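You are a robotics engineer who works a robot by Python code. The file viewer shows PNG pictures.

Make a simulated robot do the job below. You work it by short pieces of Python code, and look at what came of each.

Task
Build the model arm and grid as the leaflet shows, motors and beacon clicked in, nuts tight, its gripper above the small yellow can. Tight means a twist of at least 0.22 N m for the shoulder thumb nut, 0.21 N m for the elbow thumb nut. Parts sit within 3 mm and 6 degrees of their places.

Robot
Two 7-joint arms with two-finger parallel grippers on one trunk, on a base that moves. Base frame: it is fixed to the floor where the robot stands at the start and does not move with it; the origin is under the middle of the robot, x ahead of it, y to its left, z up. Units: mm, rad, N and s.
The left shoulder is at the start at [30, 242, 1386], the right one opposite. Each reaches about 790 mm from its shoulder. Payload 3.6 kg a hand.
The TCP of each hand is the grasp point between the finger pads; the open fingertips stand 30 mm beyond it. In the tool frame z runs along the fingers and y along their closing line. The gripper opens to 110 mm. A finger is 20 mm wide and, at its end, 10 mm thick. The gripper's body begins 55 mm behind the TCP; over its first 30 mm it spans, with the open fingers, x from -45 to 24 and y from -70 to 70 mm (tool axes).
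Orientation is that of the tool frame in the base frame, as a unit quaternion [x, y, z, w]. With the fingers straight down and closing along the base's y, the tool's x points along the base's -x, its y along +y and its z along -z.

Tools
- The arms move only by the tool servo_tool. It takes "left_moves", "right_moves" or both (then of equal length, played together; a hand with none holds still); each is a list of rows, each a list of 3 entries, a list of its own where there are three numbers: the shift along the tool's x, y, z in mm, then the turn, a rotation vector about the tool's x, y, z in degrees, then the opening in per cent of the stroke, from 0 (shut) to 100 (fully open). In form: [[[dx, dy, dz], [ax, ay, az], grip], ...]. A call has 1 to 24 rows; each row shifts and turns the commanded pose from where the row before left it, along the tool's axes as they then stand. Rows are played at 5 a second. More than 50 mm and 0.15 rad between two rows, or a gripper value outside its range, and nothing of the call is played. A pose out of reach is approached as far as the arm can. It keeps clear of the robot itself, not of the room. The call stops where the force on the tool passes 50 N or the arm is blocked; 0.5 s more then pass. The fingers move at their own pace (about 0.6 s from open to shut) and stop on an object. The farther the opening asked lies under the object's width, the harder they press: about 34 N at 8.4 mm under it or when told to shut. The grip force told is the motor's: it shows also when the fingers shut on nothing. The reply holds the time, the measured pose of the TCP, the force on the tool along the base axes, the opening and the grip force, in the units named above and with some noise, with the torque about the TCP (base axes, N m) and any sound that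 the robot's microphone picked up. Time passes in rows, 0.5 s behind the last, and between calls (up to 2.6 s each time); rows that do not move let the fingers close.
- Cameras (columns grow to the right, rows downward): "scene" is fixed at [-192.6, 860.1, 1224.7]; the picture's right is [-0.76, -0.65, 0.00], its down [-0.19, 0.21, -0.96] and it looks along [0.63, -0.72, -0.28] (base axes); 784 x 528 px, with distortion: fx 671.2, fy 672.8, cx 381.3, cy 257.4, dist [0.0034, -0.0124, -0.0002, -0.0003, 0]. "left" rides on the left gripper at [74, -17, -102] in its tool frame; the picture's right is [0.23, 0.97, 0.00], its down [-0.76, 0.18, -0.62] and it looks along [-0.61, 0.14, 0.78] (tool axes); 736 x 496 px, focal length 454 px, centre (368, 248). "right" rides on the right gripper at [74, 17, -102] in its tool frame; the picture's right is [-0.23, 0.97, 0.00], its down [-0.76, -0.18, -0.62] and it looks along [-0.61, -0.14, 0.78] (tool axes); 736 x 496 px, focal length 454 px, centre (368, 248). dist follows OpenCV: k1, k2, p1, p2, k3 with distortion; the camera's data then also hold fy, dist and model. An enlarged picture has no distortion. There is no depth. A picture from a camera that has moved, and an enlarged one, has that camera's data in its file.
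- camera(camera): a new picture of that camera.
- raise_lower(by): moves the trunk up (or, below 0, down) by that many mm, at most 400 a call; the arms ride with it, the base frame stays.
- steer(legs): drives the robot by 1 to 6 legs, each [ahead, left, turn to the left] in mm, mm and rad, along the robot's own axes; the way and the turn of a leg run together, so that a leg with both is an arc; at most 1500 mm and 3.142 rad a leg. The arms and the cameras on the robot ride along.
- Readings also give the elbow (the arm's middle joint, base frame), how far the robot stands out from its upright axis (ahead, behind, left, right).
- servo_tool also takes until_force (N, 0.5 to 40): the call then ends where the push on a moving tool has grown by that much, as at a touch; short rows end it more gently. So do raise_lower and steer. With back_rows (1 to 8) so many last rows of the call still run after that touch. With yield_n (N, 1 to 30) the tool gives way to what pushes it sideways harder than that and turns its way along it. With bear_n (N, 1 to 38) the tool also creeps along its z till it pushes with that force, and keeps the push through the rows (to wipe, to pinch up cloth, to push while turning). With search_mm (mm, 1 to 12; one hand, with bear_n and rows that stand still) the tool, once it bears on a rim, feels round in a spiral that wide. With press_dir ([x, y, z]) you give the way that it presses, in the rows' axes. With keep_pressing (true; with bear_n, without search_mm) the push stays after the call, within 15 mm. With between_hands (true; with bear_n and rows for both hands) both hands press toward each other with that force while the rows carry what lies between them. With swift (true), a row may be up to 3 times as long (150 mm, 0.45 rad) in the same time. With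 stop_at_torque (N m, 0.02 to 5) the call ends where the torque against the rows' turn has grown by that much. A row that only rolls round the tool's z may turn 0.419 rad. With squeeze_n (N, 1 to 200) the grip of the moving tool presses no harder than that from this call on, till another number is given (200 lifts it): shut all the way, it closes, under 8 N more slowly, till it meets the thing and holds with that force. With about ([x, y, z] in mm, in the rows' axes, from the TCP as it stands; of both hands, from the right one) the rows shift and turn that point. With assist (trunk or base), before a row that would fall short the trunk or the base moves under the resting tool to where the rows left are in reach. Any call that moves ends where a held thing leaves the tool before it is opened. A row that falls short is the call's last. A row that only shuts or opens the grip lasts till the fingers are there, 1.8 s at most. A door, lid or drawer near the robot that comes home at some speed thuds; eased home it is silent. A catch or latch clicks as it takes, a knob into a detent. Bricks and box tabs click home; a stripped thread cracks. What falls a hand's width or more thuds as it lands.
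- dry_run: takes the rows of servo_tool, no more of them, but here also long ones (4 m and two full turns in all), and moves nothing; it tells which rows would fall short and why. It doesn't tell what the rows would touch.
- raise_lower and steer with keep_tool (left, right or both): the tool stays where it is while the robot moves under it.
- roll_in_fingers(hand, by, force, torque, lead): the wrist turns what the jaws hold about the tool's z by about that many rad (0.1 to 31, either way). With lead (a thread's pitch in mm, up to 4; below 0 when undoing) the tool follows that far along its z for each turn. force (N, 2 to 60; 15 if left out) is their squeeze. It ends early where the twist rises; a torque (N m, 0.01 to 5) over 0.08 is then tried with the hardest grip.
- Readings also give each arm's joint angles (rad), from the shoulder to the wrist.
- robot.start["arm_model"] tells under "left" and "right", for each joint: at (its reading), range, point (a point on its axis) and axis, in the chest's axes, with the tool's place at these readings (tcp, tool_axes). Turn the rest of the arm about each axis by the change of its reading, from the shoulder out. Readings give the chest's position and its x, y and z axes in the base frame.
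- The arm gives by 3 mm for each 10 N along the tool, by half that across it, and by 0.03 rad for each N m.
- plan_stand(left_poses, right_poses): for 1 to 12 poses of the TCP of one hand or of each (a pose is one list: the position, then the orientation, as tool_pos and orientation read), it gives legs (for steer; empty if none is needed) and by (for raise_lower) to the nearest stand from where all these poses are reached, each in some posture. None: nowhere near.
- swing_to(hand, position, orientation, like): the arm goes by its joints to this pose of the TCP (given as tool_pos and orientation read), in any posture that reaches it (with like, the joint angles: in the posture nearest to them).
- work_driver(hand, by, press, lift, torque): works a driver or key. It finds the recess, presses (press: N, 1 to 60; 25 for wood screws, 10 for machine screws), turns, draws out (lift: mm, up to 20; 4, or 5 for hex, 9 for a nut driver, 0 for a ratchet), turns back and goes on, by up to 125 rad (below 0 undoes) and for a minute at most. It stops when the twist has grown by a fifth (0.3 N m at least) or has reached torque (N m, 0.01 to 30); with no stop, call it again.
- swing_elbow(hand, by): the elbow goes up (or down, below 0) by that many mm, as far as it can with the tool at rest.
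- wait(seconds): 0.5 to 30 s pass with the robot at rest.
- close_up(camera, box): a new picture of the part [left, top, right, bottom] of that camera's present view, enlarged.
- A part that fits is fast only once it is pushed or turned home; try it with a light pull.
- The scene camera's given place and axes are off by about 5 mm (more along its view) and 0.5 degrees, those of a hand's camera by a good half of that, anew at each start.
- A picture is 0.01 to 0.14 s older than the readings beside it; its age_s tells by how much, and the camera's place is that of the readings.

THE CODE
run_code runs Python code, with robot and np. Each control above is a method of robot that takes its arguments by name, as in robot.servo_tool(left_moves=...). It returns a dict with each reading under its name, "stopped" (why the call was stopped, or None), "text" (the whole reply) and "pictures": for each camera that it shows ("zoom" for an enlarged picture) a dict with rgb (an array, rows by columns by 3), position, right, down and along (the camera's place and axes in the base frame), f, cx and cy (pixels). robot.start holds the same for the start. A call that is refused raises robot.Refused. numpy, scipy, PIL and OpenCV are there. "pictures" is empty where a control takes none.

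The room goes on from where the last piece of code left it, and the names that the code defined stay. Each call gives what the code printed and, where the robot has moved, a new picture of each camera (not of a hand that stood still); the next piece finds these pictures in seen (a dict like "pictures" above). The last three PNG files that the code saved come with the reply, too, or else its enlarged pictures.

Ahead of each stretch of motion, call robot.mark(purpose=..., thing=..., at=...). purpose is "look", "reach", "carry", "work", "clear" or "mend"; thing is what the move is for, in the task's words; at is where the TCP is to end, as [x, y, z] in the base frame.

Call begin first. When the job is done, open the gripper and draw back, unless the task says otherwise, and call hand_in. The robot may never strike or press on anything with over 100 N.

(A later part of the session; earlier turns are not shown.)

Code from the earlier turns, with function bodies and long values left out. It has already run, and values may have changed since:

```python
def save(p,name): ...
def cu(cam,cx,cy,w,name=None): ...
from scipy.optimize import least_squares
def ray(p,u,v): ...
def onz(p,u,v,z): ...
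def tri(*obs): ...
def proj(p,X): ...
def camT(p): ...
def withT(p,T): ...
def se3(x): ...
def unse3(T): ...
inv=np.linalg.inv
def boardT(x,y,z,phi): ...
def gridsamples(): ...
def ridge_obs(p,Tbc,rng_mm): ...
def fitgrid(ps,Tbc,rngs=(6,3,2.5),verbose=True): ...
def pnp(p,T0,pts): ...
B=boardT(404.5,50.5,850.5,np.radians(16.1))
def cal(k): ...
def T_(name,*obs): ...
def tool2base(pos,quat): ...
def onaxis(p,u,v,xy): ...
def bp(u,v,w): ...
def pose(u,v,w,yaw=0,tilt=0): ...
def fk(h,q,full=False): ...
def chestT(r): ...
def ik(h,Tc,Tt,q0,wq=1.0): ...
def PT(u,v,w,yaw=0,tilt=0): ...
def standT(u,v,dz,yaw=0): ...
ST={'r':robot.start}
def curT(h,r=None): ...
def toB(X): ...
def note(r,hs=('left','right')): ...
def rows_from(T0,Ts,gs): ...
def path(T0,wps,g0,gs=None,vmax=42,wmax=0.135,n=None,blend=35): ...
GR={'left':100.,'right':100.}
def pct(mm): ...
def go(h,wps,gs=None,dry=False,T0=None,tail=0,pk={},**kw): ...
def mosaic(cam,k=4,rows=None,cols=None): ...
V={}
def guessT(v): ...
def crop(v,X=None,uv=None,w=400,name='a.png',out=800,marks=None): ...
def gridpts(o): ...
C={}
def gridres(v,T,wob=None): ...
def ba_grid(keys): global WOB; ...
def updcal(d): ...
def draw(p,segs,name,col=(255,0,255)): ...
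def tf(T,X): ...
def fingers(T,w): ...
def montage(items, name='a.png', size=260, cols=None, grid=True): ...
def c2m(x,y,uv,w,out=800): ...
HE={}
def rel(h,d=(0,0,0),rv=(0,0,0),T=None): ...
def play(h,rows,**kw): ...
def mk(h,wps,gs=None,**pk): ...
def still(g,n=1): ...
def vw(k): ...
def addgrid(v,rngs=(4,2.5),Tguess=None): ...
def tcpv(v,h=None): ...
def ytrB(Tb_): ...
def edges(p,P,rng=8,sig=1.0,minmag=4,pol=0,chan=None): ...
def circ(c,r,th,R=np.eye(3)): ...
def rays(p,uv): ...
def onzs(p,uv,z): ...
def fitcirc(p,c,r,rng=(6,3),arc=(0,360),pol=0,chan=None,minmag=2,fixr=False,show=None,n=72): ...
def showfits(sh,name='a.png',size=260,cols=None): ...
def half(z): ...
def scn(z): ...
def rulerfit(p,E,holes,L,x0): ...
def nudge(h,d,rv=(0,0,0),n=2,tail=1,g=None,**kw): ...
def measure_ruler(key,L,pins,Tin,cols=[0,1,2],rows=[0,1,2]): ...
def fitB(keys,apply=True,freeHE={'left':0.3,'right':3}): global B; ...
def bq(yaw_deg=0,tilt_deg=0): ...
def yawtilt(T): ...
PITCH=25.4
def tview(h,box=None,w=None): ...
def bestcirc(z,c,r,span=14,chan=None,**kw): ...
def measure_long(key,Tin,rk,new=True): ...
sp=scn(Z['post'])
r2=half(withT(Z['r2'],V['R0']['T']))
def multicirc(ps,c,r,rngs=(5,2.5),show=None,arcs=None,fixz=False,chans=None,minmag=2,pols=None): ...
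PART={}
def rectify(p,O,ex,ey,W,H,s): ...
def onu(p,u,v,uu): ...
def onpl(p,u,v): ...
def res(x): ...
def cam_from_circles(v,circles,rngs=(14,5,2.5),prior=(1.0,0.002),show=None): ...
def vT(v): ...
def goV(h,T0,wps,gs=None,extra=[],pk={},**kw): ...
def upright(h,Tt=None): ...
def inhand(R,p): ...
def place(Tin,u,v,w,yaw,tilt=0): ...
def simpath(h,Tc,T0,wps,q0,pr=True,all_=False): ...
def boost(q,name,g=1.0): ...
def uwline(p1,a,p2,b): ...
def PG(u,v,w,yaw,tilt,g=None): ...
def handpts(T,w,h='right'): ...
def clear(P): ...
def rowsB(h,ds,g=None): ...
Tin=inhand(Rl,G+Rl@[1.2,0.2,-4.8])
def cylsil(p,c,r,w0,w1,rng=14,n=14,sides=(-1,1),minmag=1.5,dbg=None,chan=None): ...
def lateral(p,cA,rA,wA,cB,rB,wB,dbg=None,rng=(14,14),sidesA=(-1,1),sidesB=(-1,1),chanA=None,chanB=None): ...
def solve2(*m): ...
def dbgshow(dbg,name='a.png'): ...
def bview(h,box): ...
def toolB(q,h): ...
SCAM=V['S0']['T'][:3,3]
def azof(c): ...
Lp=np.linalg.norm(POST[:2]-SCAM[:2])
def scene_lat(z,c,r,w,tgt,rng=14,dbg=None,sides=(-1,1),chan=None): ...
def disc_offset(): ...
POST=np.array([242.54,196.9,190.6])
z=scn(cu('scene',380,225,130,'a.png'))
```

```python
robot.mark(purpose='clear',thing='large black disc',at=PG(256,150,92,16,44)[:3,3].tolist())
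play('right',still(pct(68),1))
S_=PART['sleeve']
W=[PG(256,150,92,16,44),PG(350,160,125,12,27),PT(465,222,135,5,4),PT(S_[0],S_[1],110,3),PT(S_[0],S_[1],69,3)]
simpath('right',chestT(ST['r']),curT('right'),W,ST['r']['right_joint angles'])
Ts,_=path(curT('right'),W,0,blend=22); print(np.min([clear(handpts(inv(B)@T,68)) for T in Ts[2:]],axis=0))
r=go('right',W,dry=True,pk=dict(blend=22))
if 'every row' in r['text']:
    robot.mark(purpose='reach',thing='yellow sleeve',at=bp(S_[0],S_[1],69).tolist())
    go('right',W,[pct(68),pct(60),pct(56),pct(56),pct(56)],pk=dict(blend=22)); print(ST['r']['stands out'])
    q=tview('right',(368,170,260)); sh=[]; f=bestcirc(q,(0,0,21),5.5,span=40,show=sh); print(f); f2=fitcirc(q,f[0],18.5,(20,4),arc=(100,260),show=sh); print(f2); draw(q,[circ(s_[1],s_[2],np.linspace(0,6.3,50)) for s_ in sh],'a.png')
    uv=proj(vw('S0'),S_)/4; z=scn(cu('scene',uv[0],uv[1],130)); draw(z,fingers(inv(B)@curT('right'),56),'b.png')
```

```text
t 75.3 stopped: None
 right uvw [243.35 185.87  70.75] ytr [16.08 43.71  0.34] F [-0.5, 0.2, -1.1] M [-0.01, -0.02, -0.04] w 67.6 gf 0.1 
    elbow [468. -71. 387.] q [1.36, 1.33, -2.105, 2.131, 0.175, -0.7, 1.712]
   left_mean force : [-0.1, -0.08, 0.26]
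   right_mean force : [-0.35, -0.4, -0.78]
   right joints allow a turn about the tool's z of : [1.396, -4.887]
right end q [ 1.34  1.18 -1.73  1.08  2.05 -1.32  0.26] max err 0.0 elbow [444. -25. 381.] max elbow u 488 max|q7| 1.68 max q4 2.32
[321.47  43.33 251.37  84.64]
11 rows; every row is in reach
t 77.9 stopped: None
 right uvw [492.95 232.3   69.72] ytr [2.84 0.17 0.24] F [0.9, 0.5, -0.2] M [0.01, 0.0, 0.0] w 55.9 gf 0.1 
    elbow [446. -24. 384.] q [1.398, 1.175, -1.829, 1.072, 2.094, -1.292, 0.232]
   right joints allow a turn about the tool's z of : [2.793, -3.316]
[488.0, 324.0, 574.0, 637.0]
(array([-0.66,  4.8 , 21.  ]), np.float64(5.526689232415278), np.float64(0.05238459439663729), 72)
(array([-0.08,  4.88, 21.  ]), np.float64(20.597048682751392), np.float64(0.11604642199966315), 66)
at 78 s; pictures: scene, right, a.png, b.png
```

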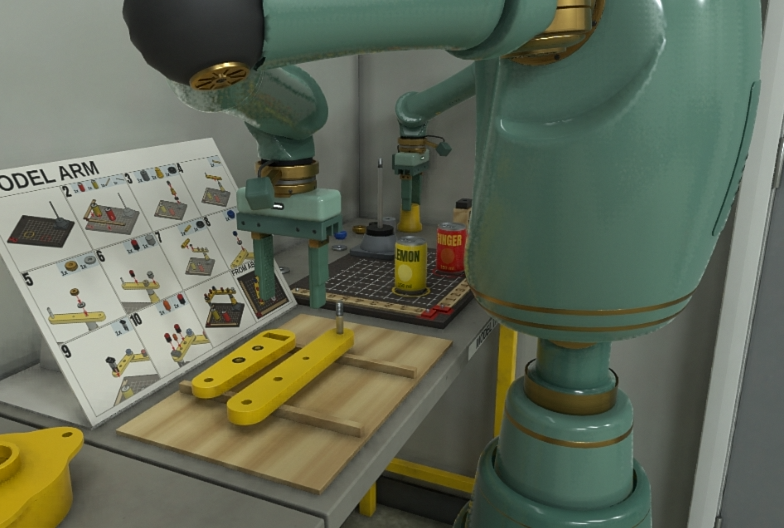

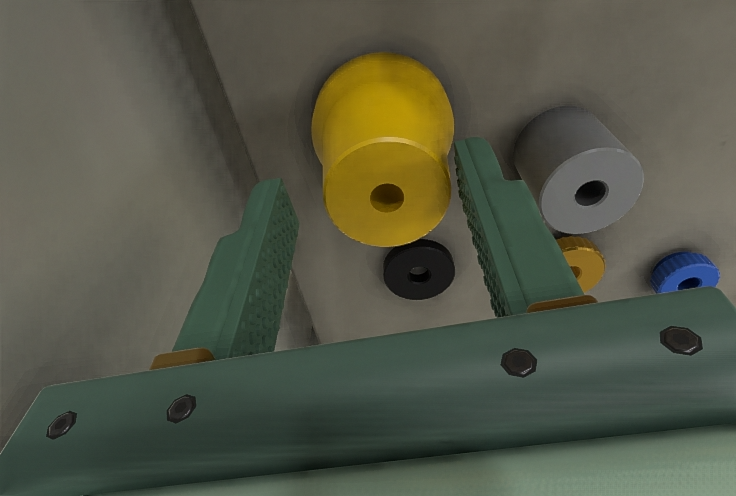

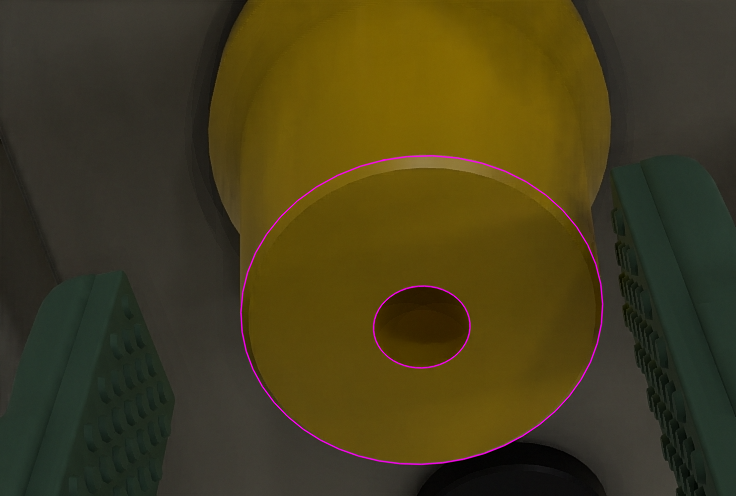

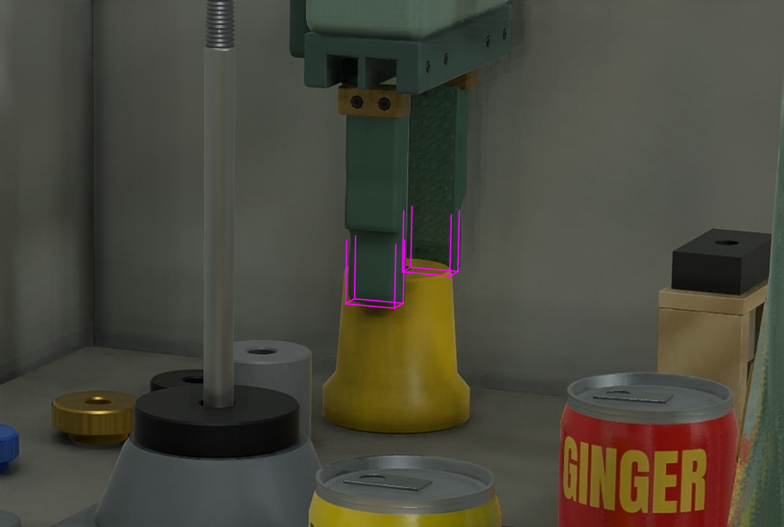

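```python
play('right',[[[-0.5,4.6,0.3],[0,0,0],pct(54)]]+still(pct(30),2))
q=tview('right',(368,170,260)); f=bestcirc(q,(0,0,21),5.5,span=20); print(f)
Tin=inhand(upright('right'),f[0]); HT=60
W=[PT(S_[0],S_[1],130,3),PT(340,207,285,3),place(Tin,POST[0]+15,POST[1],POST[2]+HT+26,3),place(Tin,POST[0],POST[1],POST[2]+HT+24,3),place(Tin,POST[0],POST[1],POST[2]+HT+9,3)]
simpath('right',chestT(ST['r']),curT('right'),W,ST['r']['right_joint angles'])
r=go('right',W+[place(Tin,POST[0],POST[1],115,3)],dry=True,pk=dict(blend=22))
if 'every row' in r['text']:
    robot.mark(purpose='carry',thing='yellow sleeve',at=place(Tin,POST[0],POST[1],116,3)[:3,3].tolist())
    go('right',W,pk=dict(blend=22))
    z=scn(cu('scene',380,140,130,'a.png')); q=tview('right',(368,130,300)); save(q,'b.png')
```

```text
t 79.2 stopped: None
 right uvw [486.73 233.45  67.32] ytr [2.84 0.13 0.01] F [-0.6, 0.4, 0.3] M [-0.07, -0.02, -0.03] w 41.4 gf 33.5 
    elbow [446. -26. 389.] q [1.398, 1.173, -1.831, 1.086, 2.082, -1.288, 0.251]
   left_mean force : [0.03, -0.18, -0.27]
   right_mean force : [-0.8, -0.15, 1.42]
   right joints allow a turn about the tool's z of : [2.793, -3.316]
(array([-0.57, -0.04, 21.  ]), np.float64(5.574213208288463), np.float64(0.07927378527215825), 72)
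right end q [ 1.64  1.15 -1.43  1.96  2.33 -2.09  1.53] max err 0.0 elbow [441. -12. 433.] max elbow u 467 max|q7| 1.54 max q4 1.96
15 rows; every row is in reach
t 82.0 stopped: None
 right uvw [243.   193.65 281.95] ytr [2.72 0.17 0.24] F [0.3, -1.0, -3.1] M [0.0, -0.02, 0.02] w 41.4 gf 33.9 
    elbow [442. -20. 469.] q [1.951, 1.155, -1.805, 1.976, 2.313, -1.899, 1.419]
   right joints allow a turn about the tool's z of : [1.745, -5.061]
at 82 s; pictures: scene, right, a.png, b.png
```

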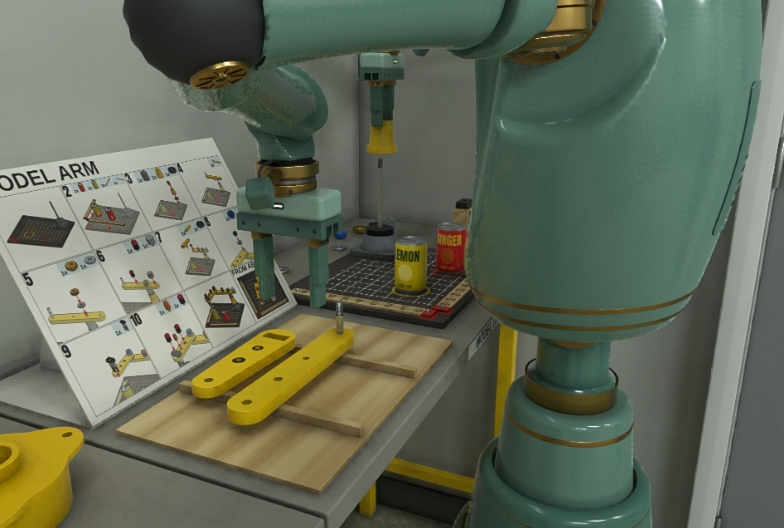

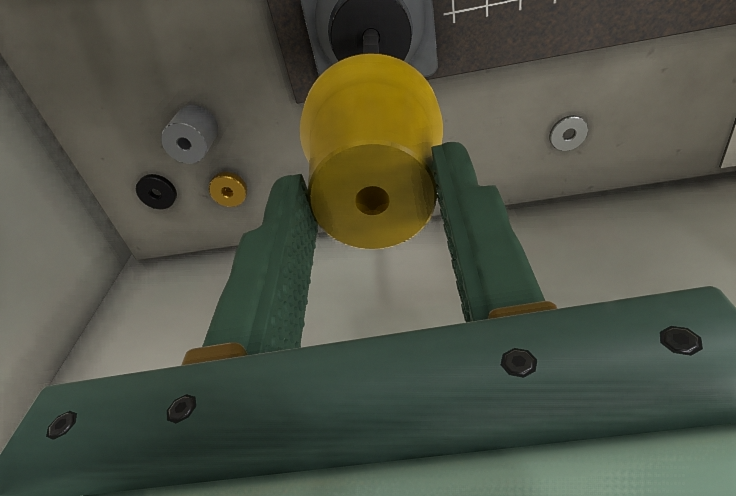

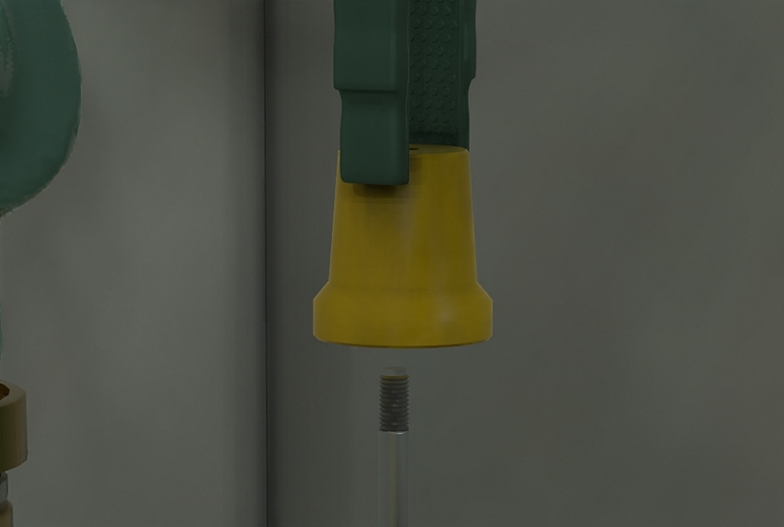

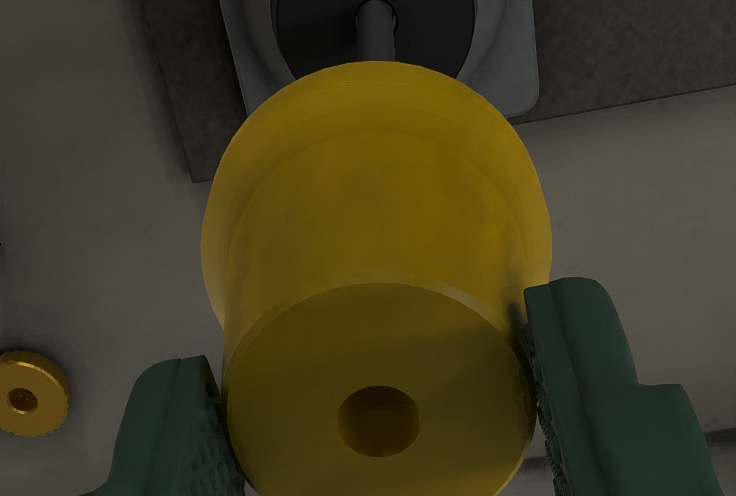

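```python
def localize(v,circles=[],cyls=[],grid=True,rngs=(12,5,2.5),prior=(1.0,0.003),show=None):
    T0=guessT(v); T=T0.copy()
    for it,rg in enumerate(rngs):
        D=[]; p=withT(v,T)
        for c,r,arc in circles:
            th=np.radians(np.linspace(*arc,36)); e,nn,ii=edges(p,circ(c,r,th),rg,minmag=2)
            if len(e)>1: D.append((circ(c,r,th[ii]),e,nn))
        ng=0
        if grid:
            Tn=T.copy(); Tn[:3,3]*=25/PITCH; v['O']=ridge_obs(v,Tn,4 if it==0 else 2.5); v.pop('gi',None); ng=len(v['O'])
        def res(x):
            Tx=T@se3(x); q=withT(v,Tx); y=unse3(inv(T0)@Tx)
            return np.concatenate([((np.atleast_2d(proj(q,P))-e)*nn).sum(1)*0.25 for P,e,nn in D]+([gridres(v,Tx)] if ng>1 else [])+[y[:3]/prior[0],y[3:]/prior[1]])
        s=least_squares(res,np.zeros(6),loss='soft_l1' if it==0 else 'cauchy',f_scale=.5,x_scale=[1,1,1,.003,.003,.003]); T=T@se3(s.x)
    v['T']=T; Tt=tcpv(v); print('grid pts',ng,'fix',unse3(inv(T0)@T)*np.r_[1,1,1,57.3,57.3,57.3],'med',np.median(np.abs(s.fun[:-6])).round(2),'tcp',Tt[:3,3],ytrB(Tt))
    if show is not None: show+=[(withT(v,T),np.array(c),r,None) for c,r,_ in circles]
    return Tt
V['R11']=mosaic('right',rows=[0,1]); v=V['R11']; sh=[]
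PART['spacer']=np.array([413.9,257.5,27.9])
LM={'washB':(PART['washB'],16.15,(20,200)),'spacer':(PART['spacer'],5.55,(0,360)),'brass':(PART['brass'],5.4,(0,360)),'disc2':(np.array([482.9,316.9,-4.15]),19.1,(-40,130)),'blue':(PART['blue'],5.35,(0,360)),'washA':(PART['washA'],16.3,(0,180))}
Tt=localize(v,[LM[k] for k in('washB','spacer','brass','disc2')],show=sh)
p=vw('R11'); Ts_=Tt@Tin; c=Ts_[:3,3]
ft=fitcirc(p,c,5.55,(6,3),show=sh); fb=fitcirc(p,c-[0,0,59],29,(14,4),arc=(200,340),show=sh,fixr=True); print('top',ft[:2],'foot',fb[:2])
b,hb=cylsil(p,POST,4.85,56,70,rng=8); o=p['position']; print('post az check',(b-np.arctan2(*(POST[:2]-o[:2])[::-1]))*np.linalg.norm(POST[:2]-o[:2]),hb*np.linalg.norm(POST[:2]-o[:2]))
m1=scene_lat(z,c,29,(c[2]-57,c[2]-50),POST); m1b=scene_lat(z,c,22.5,(c[2]-22,c[2]-14),POST)
d=fb[0][:2]-o[:2]; m2=(np.array([-np.sin(b),np.cos(b)]),np.linalg.norm(d)*(np.arctan2(d[1],d[0])-b)); print(m2, 'offset',solve2(m1,m2),'direct',fb[0]-POST,ft[0]-POST)
showfits(sh,'a.png',size=200,cols=6)
```

```text
grid pts 3 fix [ 1.67 -2.67 -1.84 -0.31 -0.29 -0.1 ] med 0.08 tcp [240.88 192.29 281.87] [ 2.68  0.39 -0.13]
top (array([240.93, 193.02, 260.87]), np.float64(5.594815534138499)) foot (array([241.07, 193.23, 201.87]), 29)
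post az check 1.220763234932108 5.023309179059714
   scene radius 29.08 offset -2.67
   scene radius 22.11 offset -2.48
(array([-0.99,  0.16]), np.float64(-0.36095491759448445)) offset [-0.12 -3.  ] direct [-1.47 -3.67 11.27] [-1.61 -3.88 70.27]
at 82 s; pictures: a.png
```

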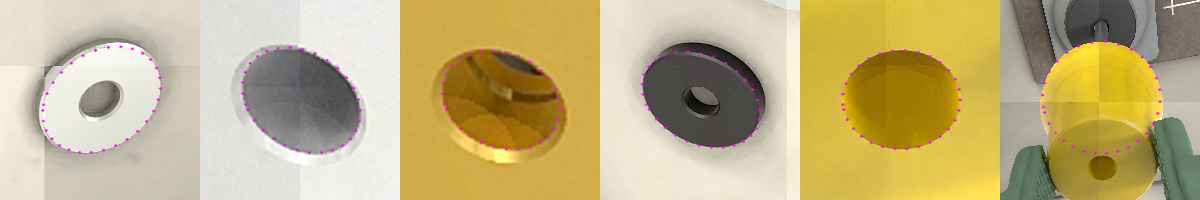

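```python
def relhand(p,c,tgt,wr,r=4.85,rng=10):
    b,hb=cylsil(p,tgt,r,*wr,rng=rng); o=p['position']; d=c[:2]-o[:2]; return np.array([-np.sin(b),np.cos(b)]),np.linalg.norm(d)*(np.arctan2(d[1],d[0])-b)
for nm,T in [('cam reading',guessT(v)),('tool reading',inv(B)@v['reading']@HE['right']),('fit',v['T'])]:
    p=withT(v,T); c=(T@inv(HE['right'])@Tin)[:3,3]; fb=fitcirc(p,c-[0,0,59],29,(14,4),arc=(200,340),fixr=True); m2=relhand(p,fb[0],POST,(56,70)); print(nm,ytrB(T@inv(HE['right'])),m2[1],solve2(m1,m2))
# better landmarks: board corner, grid-line ends and pedestal from the well-fitted earlier views
r5=vw('R5'); print('BR corner',onz(r5,*c2m(129,104,(1380,930),800),0),onz(r2,384,234,0),'now',onz(vw('R11'),295.5*4,102*4,0))
C['a']=crop(v,uv=(1560,200),w=1300,name='a.png',marks=[[316,251,0],[177.8,203.2,0],[152.4,203.2,0],[127,203.2,0],[242.54,196.9,52]])
```

```text
cam reading [2.78 0.15 0.22] -1.083942634676746 [ 0.73 -2.6 ]
tool reading [2.72 0.17 0.24] -1.0619617460628796 [ 0.71 -2.62]
fit [ 2.68  0.39 -0.13] -0.3640025101010058 [-0.12 -2.99]
BR corner [316.1  250.72   0.  ] [316.07 251.33   0.  ] now [316.62 249.59   0.  ]
at 82 s; pictures: a.png
```

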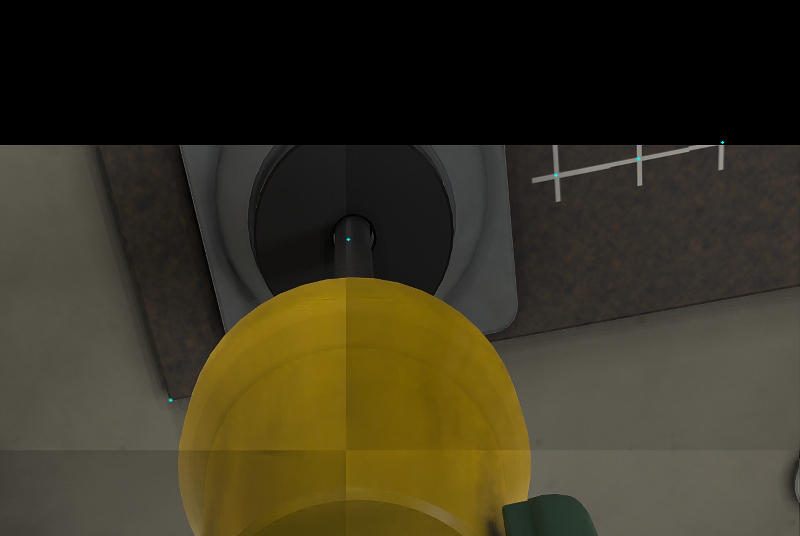

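```python
r=play('right',rowsB('right',[(-0.2,1.9,-2),(-0.1,0.9,-3)]+[(0,0,-4.5)]*4+[(0,0,-12)]*9+[(0,0,-4.2)]*3),until_force=10)
z=scn(cu('scene',380,200,150,'a.png'))
```

```text
t 83.6 stopped: stopped in row 6 (right hand): the force on the tool changed by as much as was asked; the commanded pose now lies on the row's line, as far along as the tool got
 right uvw [240.75 197.1  271.45] ytr [2.95 0.49 0.07] F [-0.1, 0.3, -1.5] M [-0.02, 0.0, 0.01] w 41.4 gf 33.8 
    elbow [440. -14. 465.] q [1.922, 1.147, -1.803, 1.97, 2.271, -1.868, 1.407]
   right joints allow a turn about the tool's z of : [1.745, -5.061]
   stopped in row 6 (right hand) : the force on the tool changed by as much as was asked; the commanded pose now lies on the row's line, as far along as the tool got
at 84 s; pictures: scene, right, a.png
```

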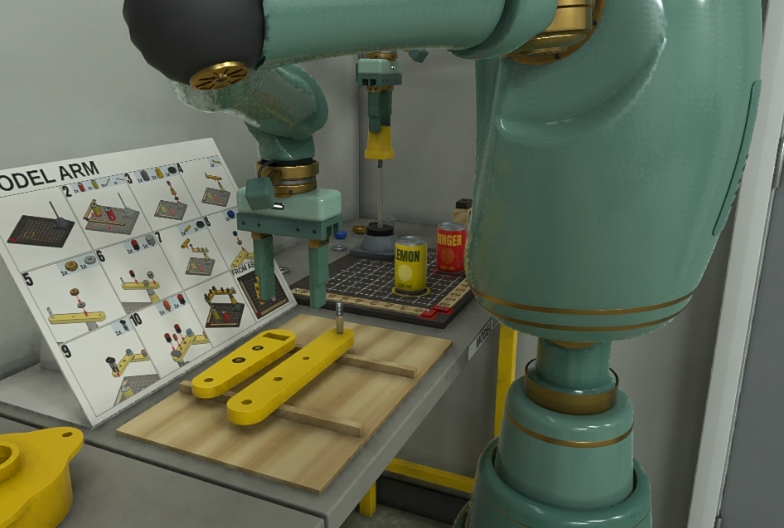

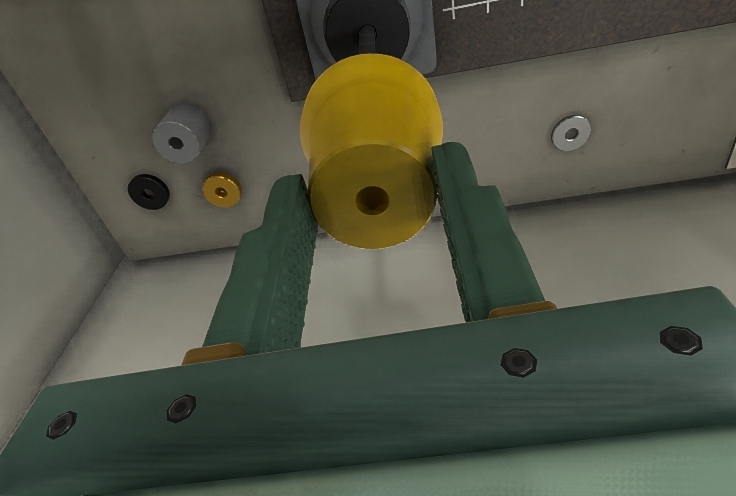

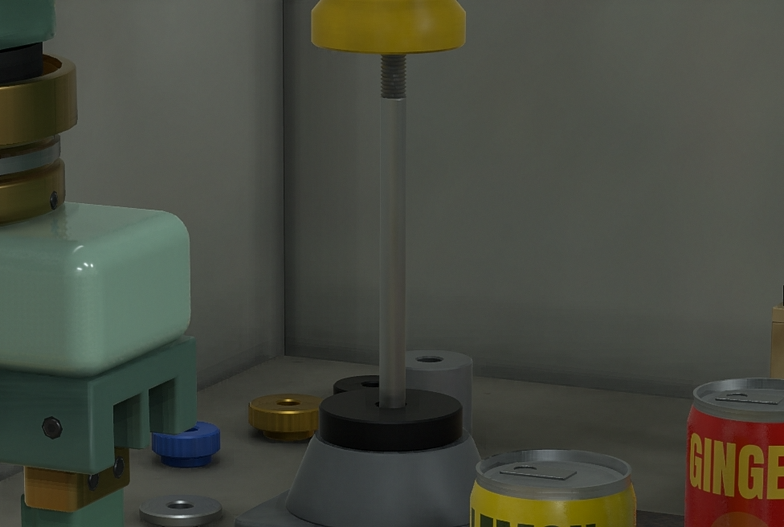

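```python
def sleeve_off():
    q=bview('right',(368,120,356)); c=(toolB(q,'right')@Tin)[:3,3]; uv=proj(vw('S0'),c-[0,0,45])/4; z=scn(cu('scene',uv[0],uv[1],130,'a.png'))
    m1=scene_lat(z,c,29,(c[2]-57,c[2]-50),POST); m1b=scene_lat(z,c,22.5,(c[2]-22,c[2]-14),POST)
    fb=fitcirc(q,c-[0,0,59],29,(14,4),arc=(200,340),fixr=True); m2=relhand(q,fb[0],POST,(56,70)); off=solve2(m1,m2); print(c,ytrB(toolB(q,'right')),m2[1],'offset',off); return off
off=sleeve_off()
```

```text
scene radius 29.02 offset 2.06
   scene radius 22.1 offset 2.16
[240.4  197.52 251.02] [2.93 0.39 0.08] 1.522557003075851 offset [-1.25  1.69]
at 84 s; pictures: a.png
```

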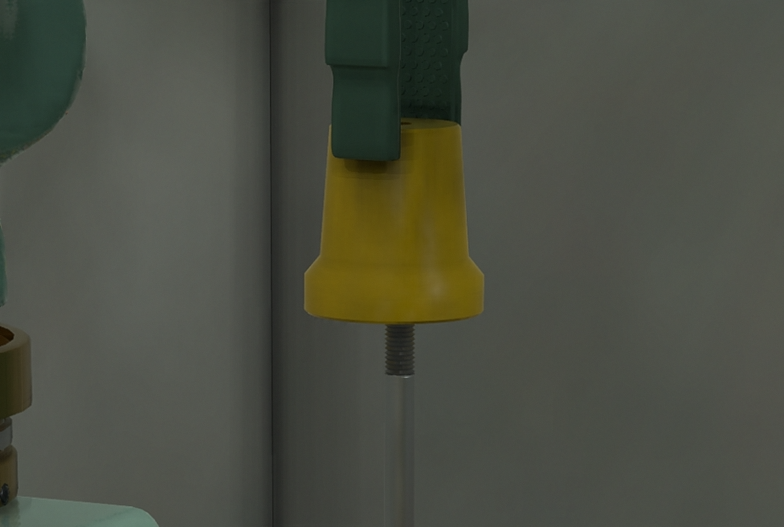

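```python
r=play('right',rowsB('right',[(1.2,-1.5,0.3)])+still(GR['right'])); off=sleeve_off()
```

```text
t 85.0 stopped: None
 right uvw [242.57 196.16 272.55] ytr [2.84 0.13 0.01] F [0.3, 0.9, -1.4] M [0.03, -0.02, -0.03] w 41.4 gf 33.8 
    elbow [440. -17. 466.] q [1.923, 1.152, -1.805, 1.97, 2.279, -1.876, 1.405]
   right joints allow a turn about the tool's z of : [1.745, -5.061]
   scene radius 29.04 offset -0.71
   scene radius 22.07 offset -0.38
[242.7  196.28 250.78] [2.78 0.09 0.  ] -1.3629598329869108 offset [ 1.35 -0.16]
at 85 s; pictures: scene, a.png
```

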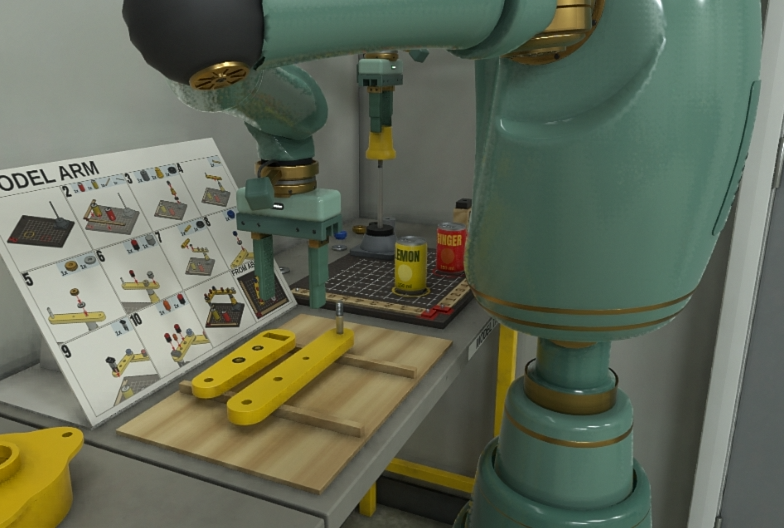

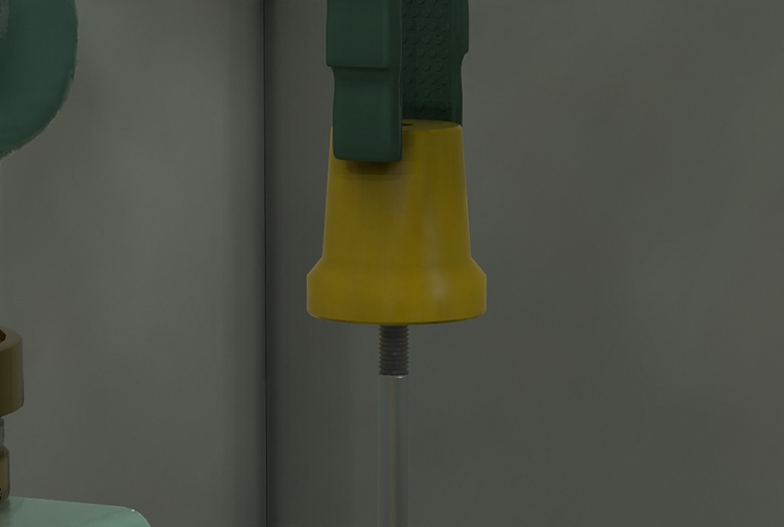

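```python
r=play('right',rowsB('right',[(0,0,-2.5)]*2+[(0,0,-4.5)]*2+[(0,0,-12)]*9+[(0,0,-4)]*3),until_force=10)
z=scn(cu('scene',380,200,150,'a.png'))
```

```text
t 87.0 stopped: stopped in row 6 (right hand): the force on the tool changed by as much as was asked; the commanded pose now lies on the row's line, as far along as the tool got
 right uvw [242.8  195.58 252.55] ytr [2.84 0.43 0.43] F [1.0, 1.4, -2.3] M [0.12, -0.03, -0.01] w 41.4 gf 34.0 
    elbow [441. -19. 456.] q [1.866, 1.164, -1.801, 1.977, 2.21, -1.813, 1.374]
   right joints allow a turn about the tool's z of : [1.745, -5.061]
   stopped in row 6 (right hand) : the force on the tool changed by as much as was asked; the commanded pose now lies on the row's line, as far along as the tool got
at 87 s; pictures: scene, right, a.png
```

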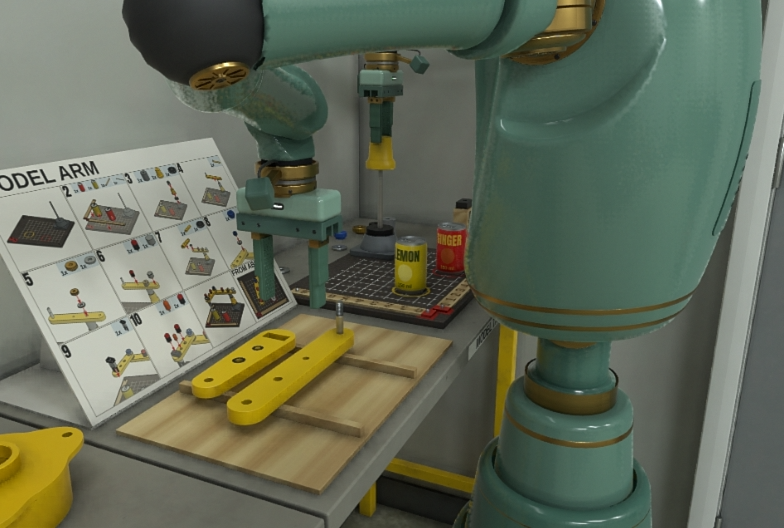

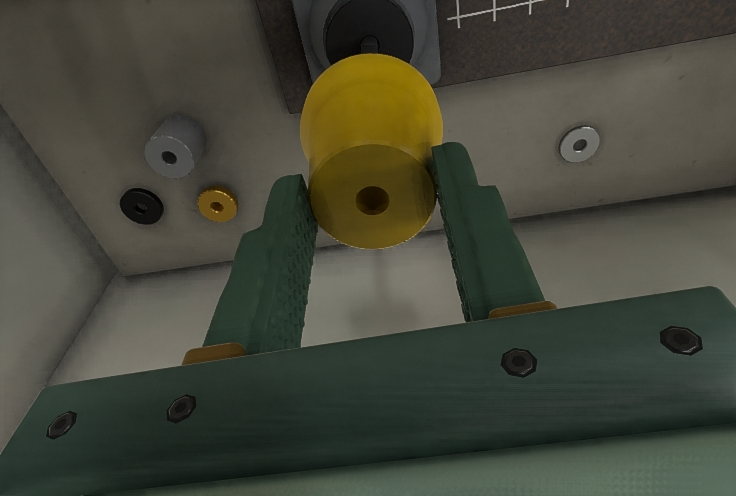

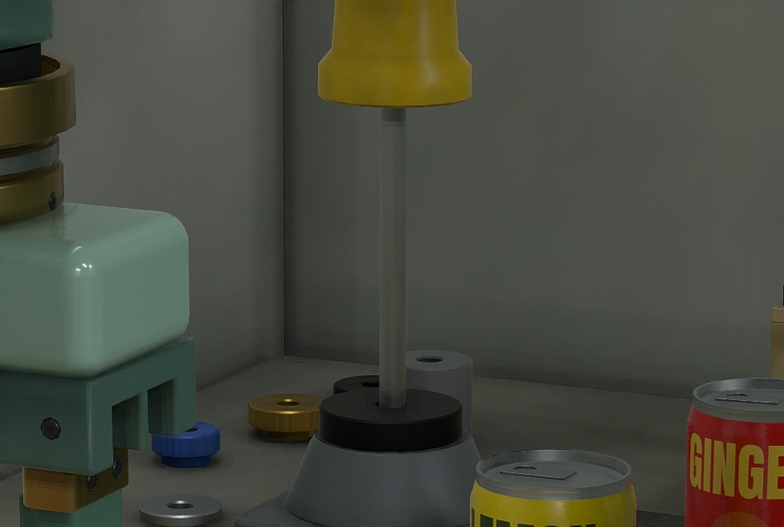

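```python
r=play('right',rowsB('right',[(-0.45,0.5,0),(0,0,-2.5),(0,0,-3)]+[(0,0,-12)]*8+[(0,0,-4)]*3),until_force=14)
z=scn(cu('scene',380,200,150,'a.png'))
```

```text
t 92.4 stopped: None
 right uvw [242.02 196.02 136.45] ytr [ 2.72  0.24 -0.01] F [1.4, 2.1, -1.8] M [0.07, -0.07, 0.05] w 41.4 gf 33.8 
    elbow [434.  -6. 414.] q [1.585, 1.119, -1.833, 1.92, 1.876, -1.524, 1.274]
   right joints allow a turn about the tool's z of : [1.745, -4.363]
at 92 s; pictures: scene, right, a.png
```

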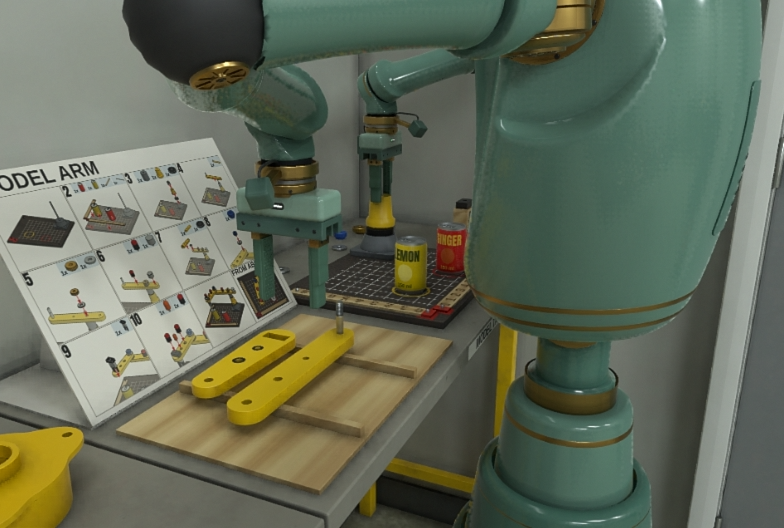

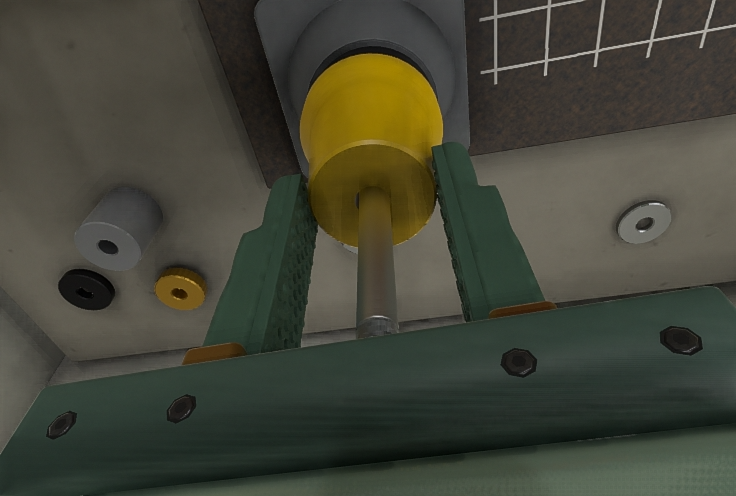

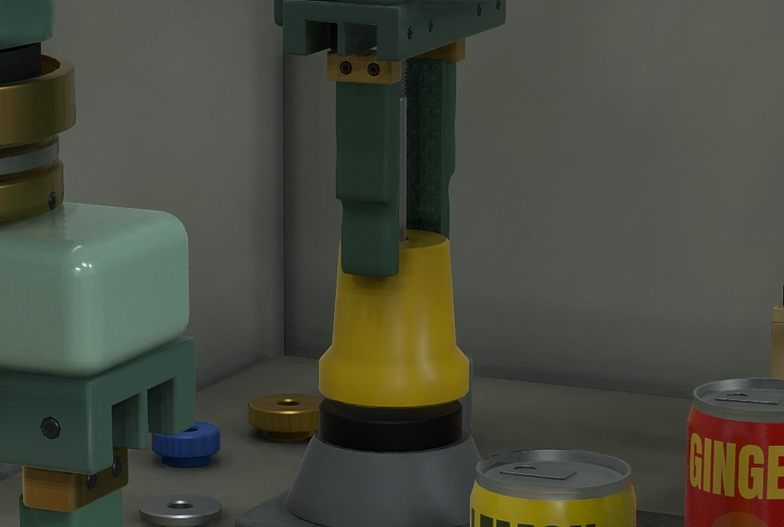

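```python
robot.mark(purpose='clear',thing='yellow sleeve',at=bp(255,250,162).tolist())
play('right',still(pct(56),1))
S_=PART['spacer']
W=[PT(243,208,158,3),PT(252,250,164,3),PT(335,262,150,3),PT(S_[0],S_[1],100,3),PT(S_[0],S_[1],39,3)]
robot.mark(purpose='reach',thing='grey spacer',at=bp(S_[0],S_[1],39).tolist())
go('right',W,pk=dict(blend=20))
q=tview('right',(368,200,260)); sh=[]; f=bestcirc(q,(0,0,11),5.55,span=45,show=sh); print(f); f2=fitcirc(q,f[0],18.5,(20,4),arc=(100,260),show=sh); print(f2); draw(q,[circ(s_[1],s_[2],np.linspace(0,6.3,50)) for s_ in sh],'a.png')
z=scn(cu('scene',390,215,150,'b.png'))
```

```text
t 93.0 stopped: None
 right uvw [243.   195.43 137.75] ytr [ 2.72  0.24 -0.01] F [0.4, -0.4, 0.4] M [0.01, 0.03, 0.02] w 55.6 gf 0.1 
    elbow [435.  -7. 414.] q [1.585, 1.121, -1.833, 1.92, 1.878, -1.525, 1.272]
   left_mean force : [-0.11, -0.44, 0.1]
   right_mean force : [0.17, 0.56, -0.9]
   right joints allow a turn about the tool's z of : [1.745, -4.363]
t 95.3 stopped: None
 right uvw [413.4  256.44  36.57] ytr [3.42 0.15 0.13] F [-0.1, 0.6, -0.3] M [-0.03, 0.03, 0.02] w 55.6 gf 0.0 
    elbow [423.   1. 367.] q [1.302, 1.054, -1.749, 1.15, 1.958, -1.253, 0.443]
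   right joints allow a turn about the tool's z of : [2.618, -3.491]
(array([-2.16, -0.12, 11.  ]), np.float64(5.568254914806514), np.float64(0.06088739480755008), 72)
(array([-2.25, -0.16, 11.  ]), np.float64(18.953317025810154), np.float64(0.1323888791735682), 65)
at 95 s; pictures: scene, right, a.png, b.png
```

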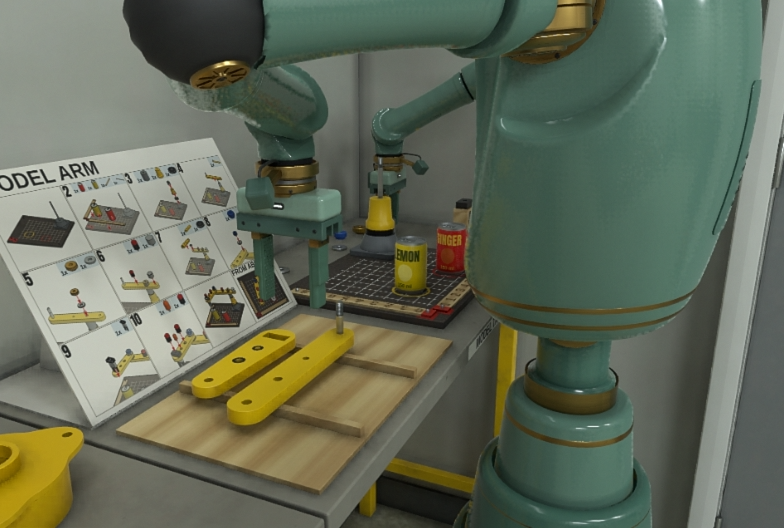

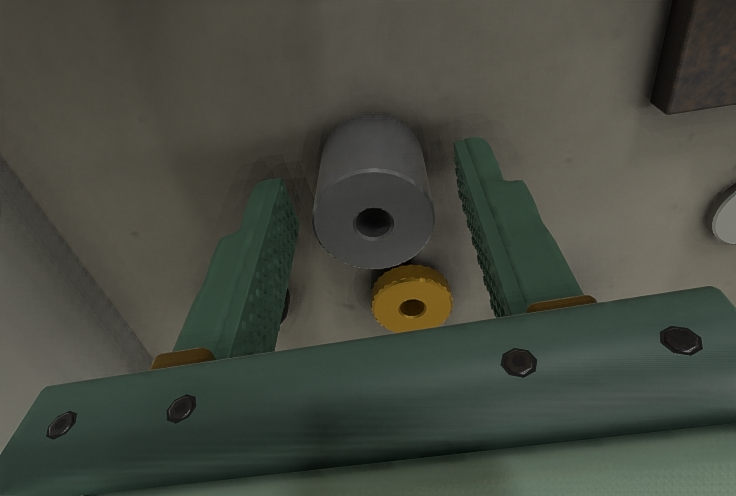

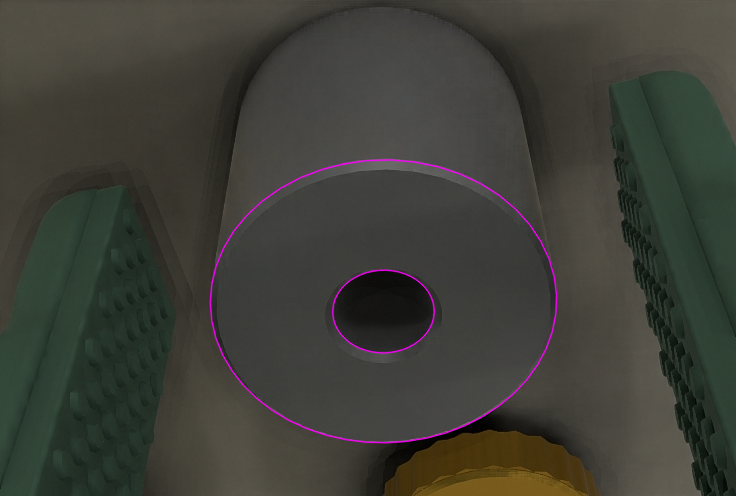

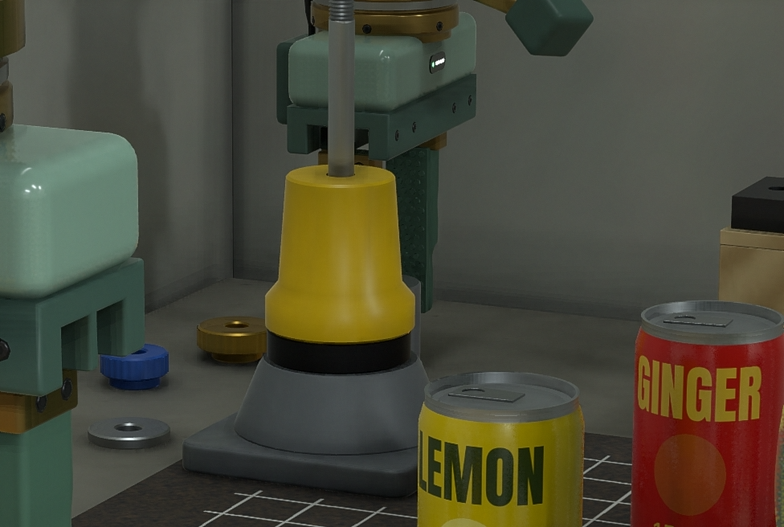

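```python
play('right',still(pct(26),2))
q=tview('right',(368,200,260)); f=bestcirc(q,(-1.2,0,9.6),5.5,span=20); print(f)
Tin=inhand(upright('right'),f[0]); HT=40
W=[PT(S_[0],S_[1],110,3),PT(320,215,255,3),place(Tin,POST[0]+15,POST[1],POST[2]+HT+28,3),place(Tin,POST[0],POST[1],POST[2]+HT+26,3),place(Tin,POST[0],POST[1],POST[2]+HT+6,3)]
robot.mark(purpose='carry',thing='grey spacer',at=place(Tin,POST[0],POST[1],152,3)[:3,3].tolist())
go('right',W,pk=dict(blend=20))
def part_off(r,HT,wsil,tgt,wr,rt=4.85,name='a.png',h='right',top=None):
    q=bview(h,(368,120,356)); c=(toolB(q,h)@Tin)[:3,3]; uv=proj(vw('S0'),c-[0,0,HT])/4; z=scn(cu('scene',uv[0],uv[1],130)); dbg=[]
    m1=scene_lat(z,c,r,(c[2]-wsil[0],c[2]-wsil[1]),tgt,dbg=dbg)
    if top is None: fb=fitcirc(q,c-[0,0,HT-0.8],r,(10,4),arc=(ytrB(toolB(q,h))[0]+200,ytrB(toolB(q,h))[0]+340),fixr=True)
    else: fb=fitcirc(q,c,top,(6,3))
    b,hb=cylsil(q,tgt,rt,*wr,rng=12,dbg=dbg); o=q['position']; d=fb[0][:2]-o[:2]; m2=np.array([-np.sin(b),np.cos(b)]),np.linalg.norm(d)*(np.arctan2(d[1],d[0])-b)
    dbg.append((q,proj(q,circ(fb[0],fb[1],np.linspace(0,6.28,30))))); dbgshow(dbg,name)
    off=solve2(m1,m2); print(' part top',c,ytrB(toolB(q,h)@Tin),'hand lateral',round(m2[1],2),'rod r',round(hb*np.linalg.norm(tgt[:2]-o[:2]),2),'offset',off); return off,c
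off,c=part_off(19,40,(37,27),POST,(116,135))
```

```text
t 96.0 stopped: None
 right uvw [414.1  255.62  37.77] ytr [ 3.42  0.24 -0.01] F [-0.5, -0.4, 1.8] M [-0.02, 0.02, 0.01] w 37.0 gf 34.1 
    elbow [423.   1. 367.] q [1.302, 1.056, -1.749, 1.15, 1.957, -1.255, 0.443]
   left_mean force : [0.33, -0.03, 0.29]
   right_mean force : [-0.25, -0.02, 0.65]
   right joints allow a turn about the tool's z of : [2.618, -3.491]
(array([-1.42,  0.25,  9.6 ]), np.float64(5.475640337961179), np.float64(0.07076991588572688), 72)
t 98.5 stopped: None
 right uvw [242.8  199.95 245.95] ytr [ 2.73 -0.21  0.07] F [0.0, -0.5, -1.2] M [0.02, -0.05, 0.0] w 37.0 gf 33.6 
    elbow [440. -13. 453.] q [1.843, 1.147, -1.789, 1.955, 2.208, -1.822, 1.374]
   right joints allow a turn about the tool's z of : [1.745, -4.887]
   scene radius 18.51 offset 4.44
 part top [242.19 201.32 236.07] [ 2.83 -0.54  0.12] hand lateral -0.21 rod r 5.07 offset [1.03 5.36]
at 98 s; pictures: scene, right, a.png
```

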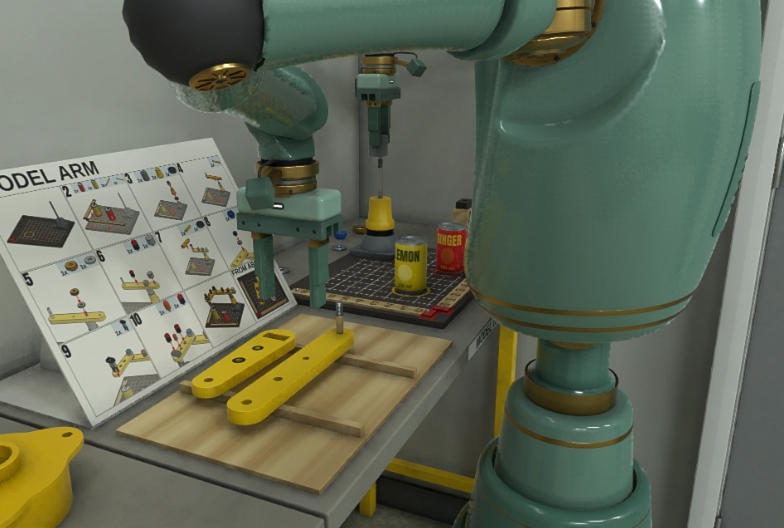

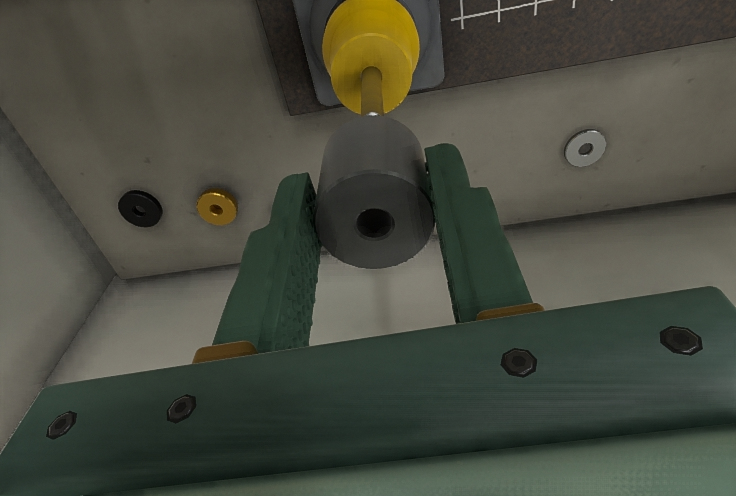

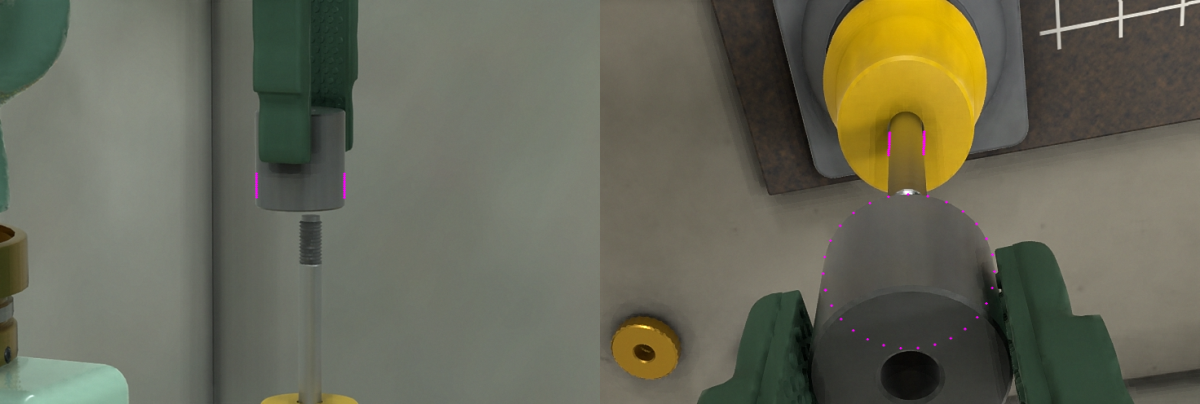

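```python
CMD={'left':None,'right':None}
def rowsT(rows):
    T=np.eye(4)
    for d,a,g in rows: T=T@se3(np.r_[d,np.radians(a)])
    return T
def blendT(A,Bm,k): return A@se3(k*unse3(inv(A)@Bm))
def cmdT(h): return curT(h) if CMD[h] is None else CMD[h]
def play(h,rows,**kw):
    T0=cmdT(h); r=robot.servo_tool(**{h+'_moves':rows},**kw); GR[h]=rows[-1][2]; note(r,(h,))
    if r['stopped'] or any(k in kw for k in('bear_n','yield_n','about')): CMD[h]=None
    else:
        P=T0@rowsT(rows); e=unse3(inv(P)@curT(h)); print('    vs commanded',e*np.r_[1,1,1,57.3,57.3,57.3]); CMD[h]=blendT(P,curT(h),0.25) if np.linalg.norm(e[:3])<6 else None
    return r
def go(h,wps,gs=None,dry=False,T0=None,tail=0,pk={},**kw):
    T0=cmdT(h) if T0 is None else T0
    Ts,g=path(T0,wps,GR[h],gs,**pk); rows=rows_from(T0,Ts,g)+[[[0,0,0],[0,0,0],float(g[-1])]]*tail
    if dry:
        k=int(np.ceil(len(rows)/24)); idx=list(range(k-1,len(Ts)-1,k))+[len(Ts)-1]
        r=robot.dry_run(**{h+'_moves':rows_from(T0,[Ts[i] for i in idx],[g[i] for i in idx])}); print(len(rows),'rows;',r['text']); return r
    for i in range(0,len(rows),24):
        r=play(h,rows[i:i+24],**kw)
        if r['stopped']: break
    return r
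nudge('right',(-0.9,-5.2,-2),(0.4,0,0),n=2,tail=1)
off,c=part_off(18.6,40,(37,27),POST,(116,135))
```

```text
t 99.1 stopped: None
 right uvw [239.82 194.25 243.75] ytr [ 2.84  0.47 -0.04] F [-1.3, -0.3, -1.1] M [0.02, -0.01, 0.01] w 37.0 gf 34.5 
    elbow [440. -13. 452.] q [1.84, 1.155, -1.789, 1.986, 2.187, -1.812, 1.391]
   right joints allow a turn about the tool's z of : [1.745, -4.538]
    vs commanded [ 0.41  2.1   0.19  0.09 -0.28 -0.11]
   scene radius 18.51 offset 1.33
 part top [239.91 196.07 233.84] [ 2.77  0.17 -0.19] hand lateral 1.04 rod r 4.98 offset [-0.87  1.07]
at 99 s; pictures: scene, right, a.png
```

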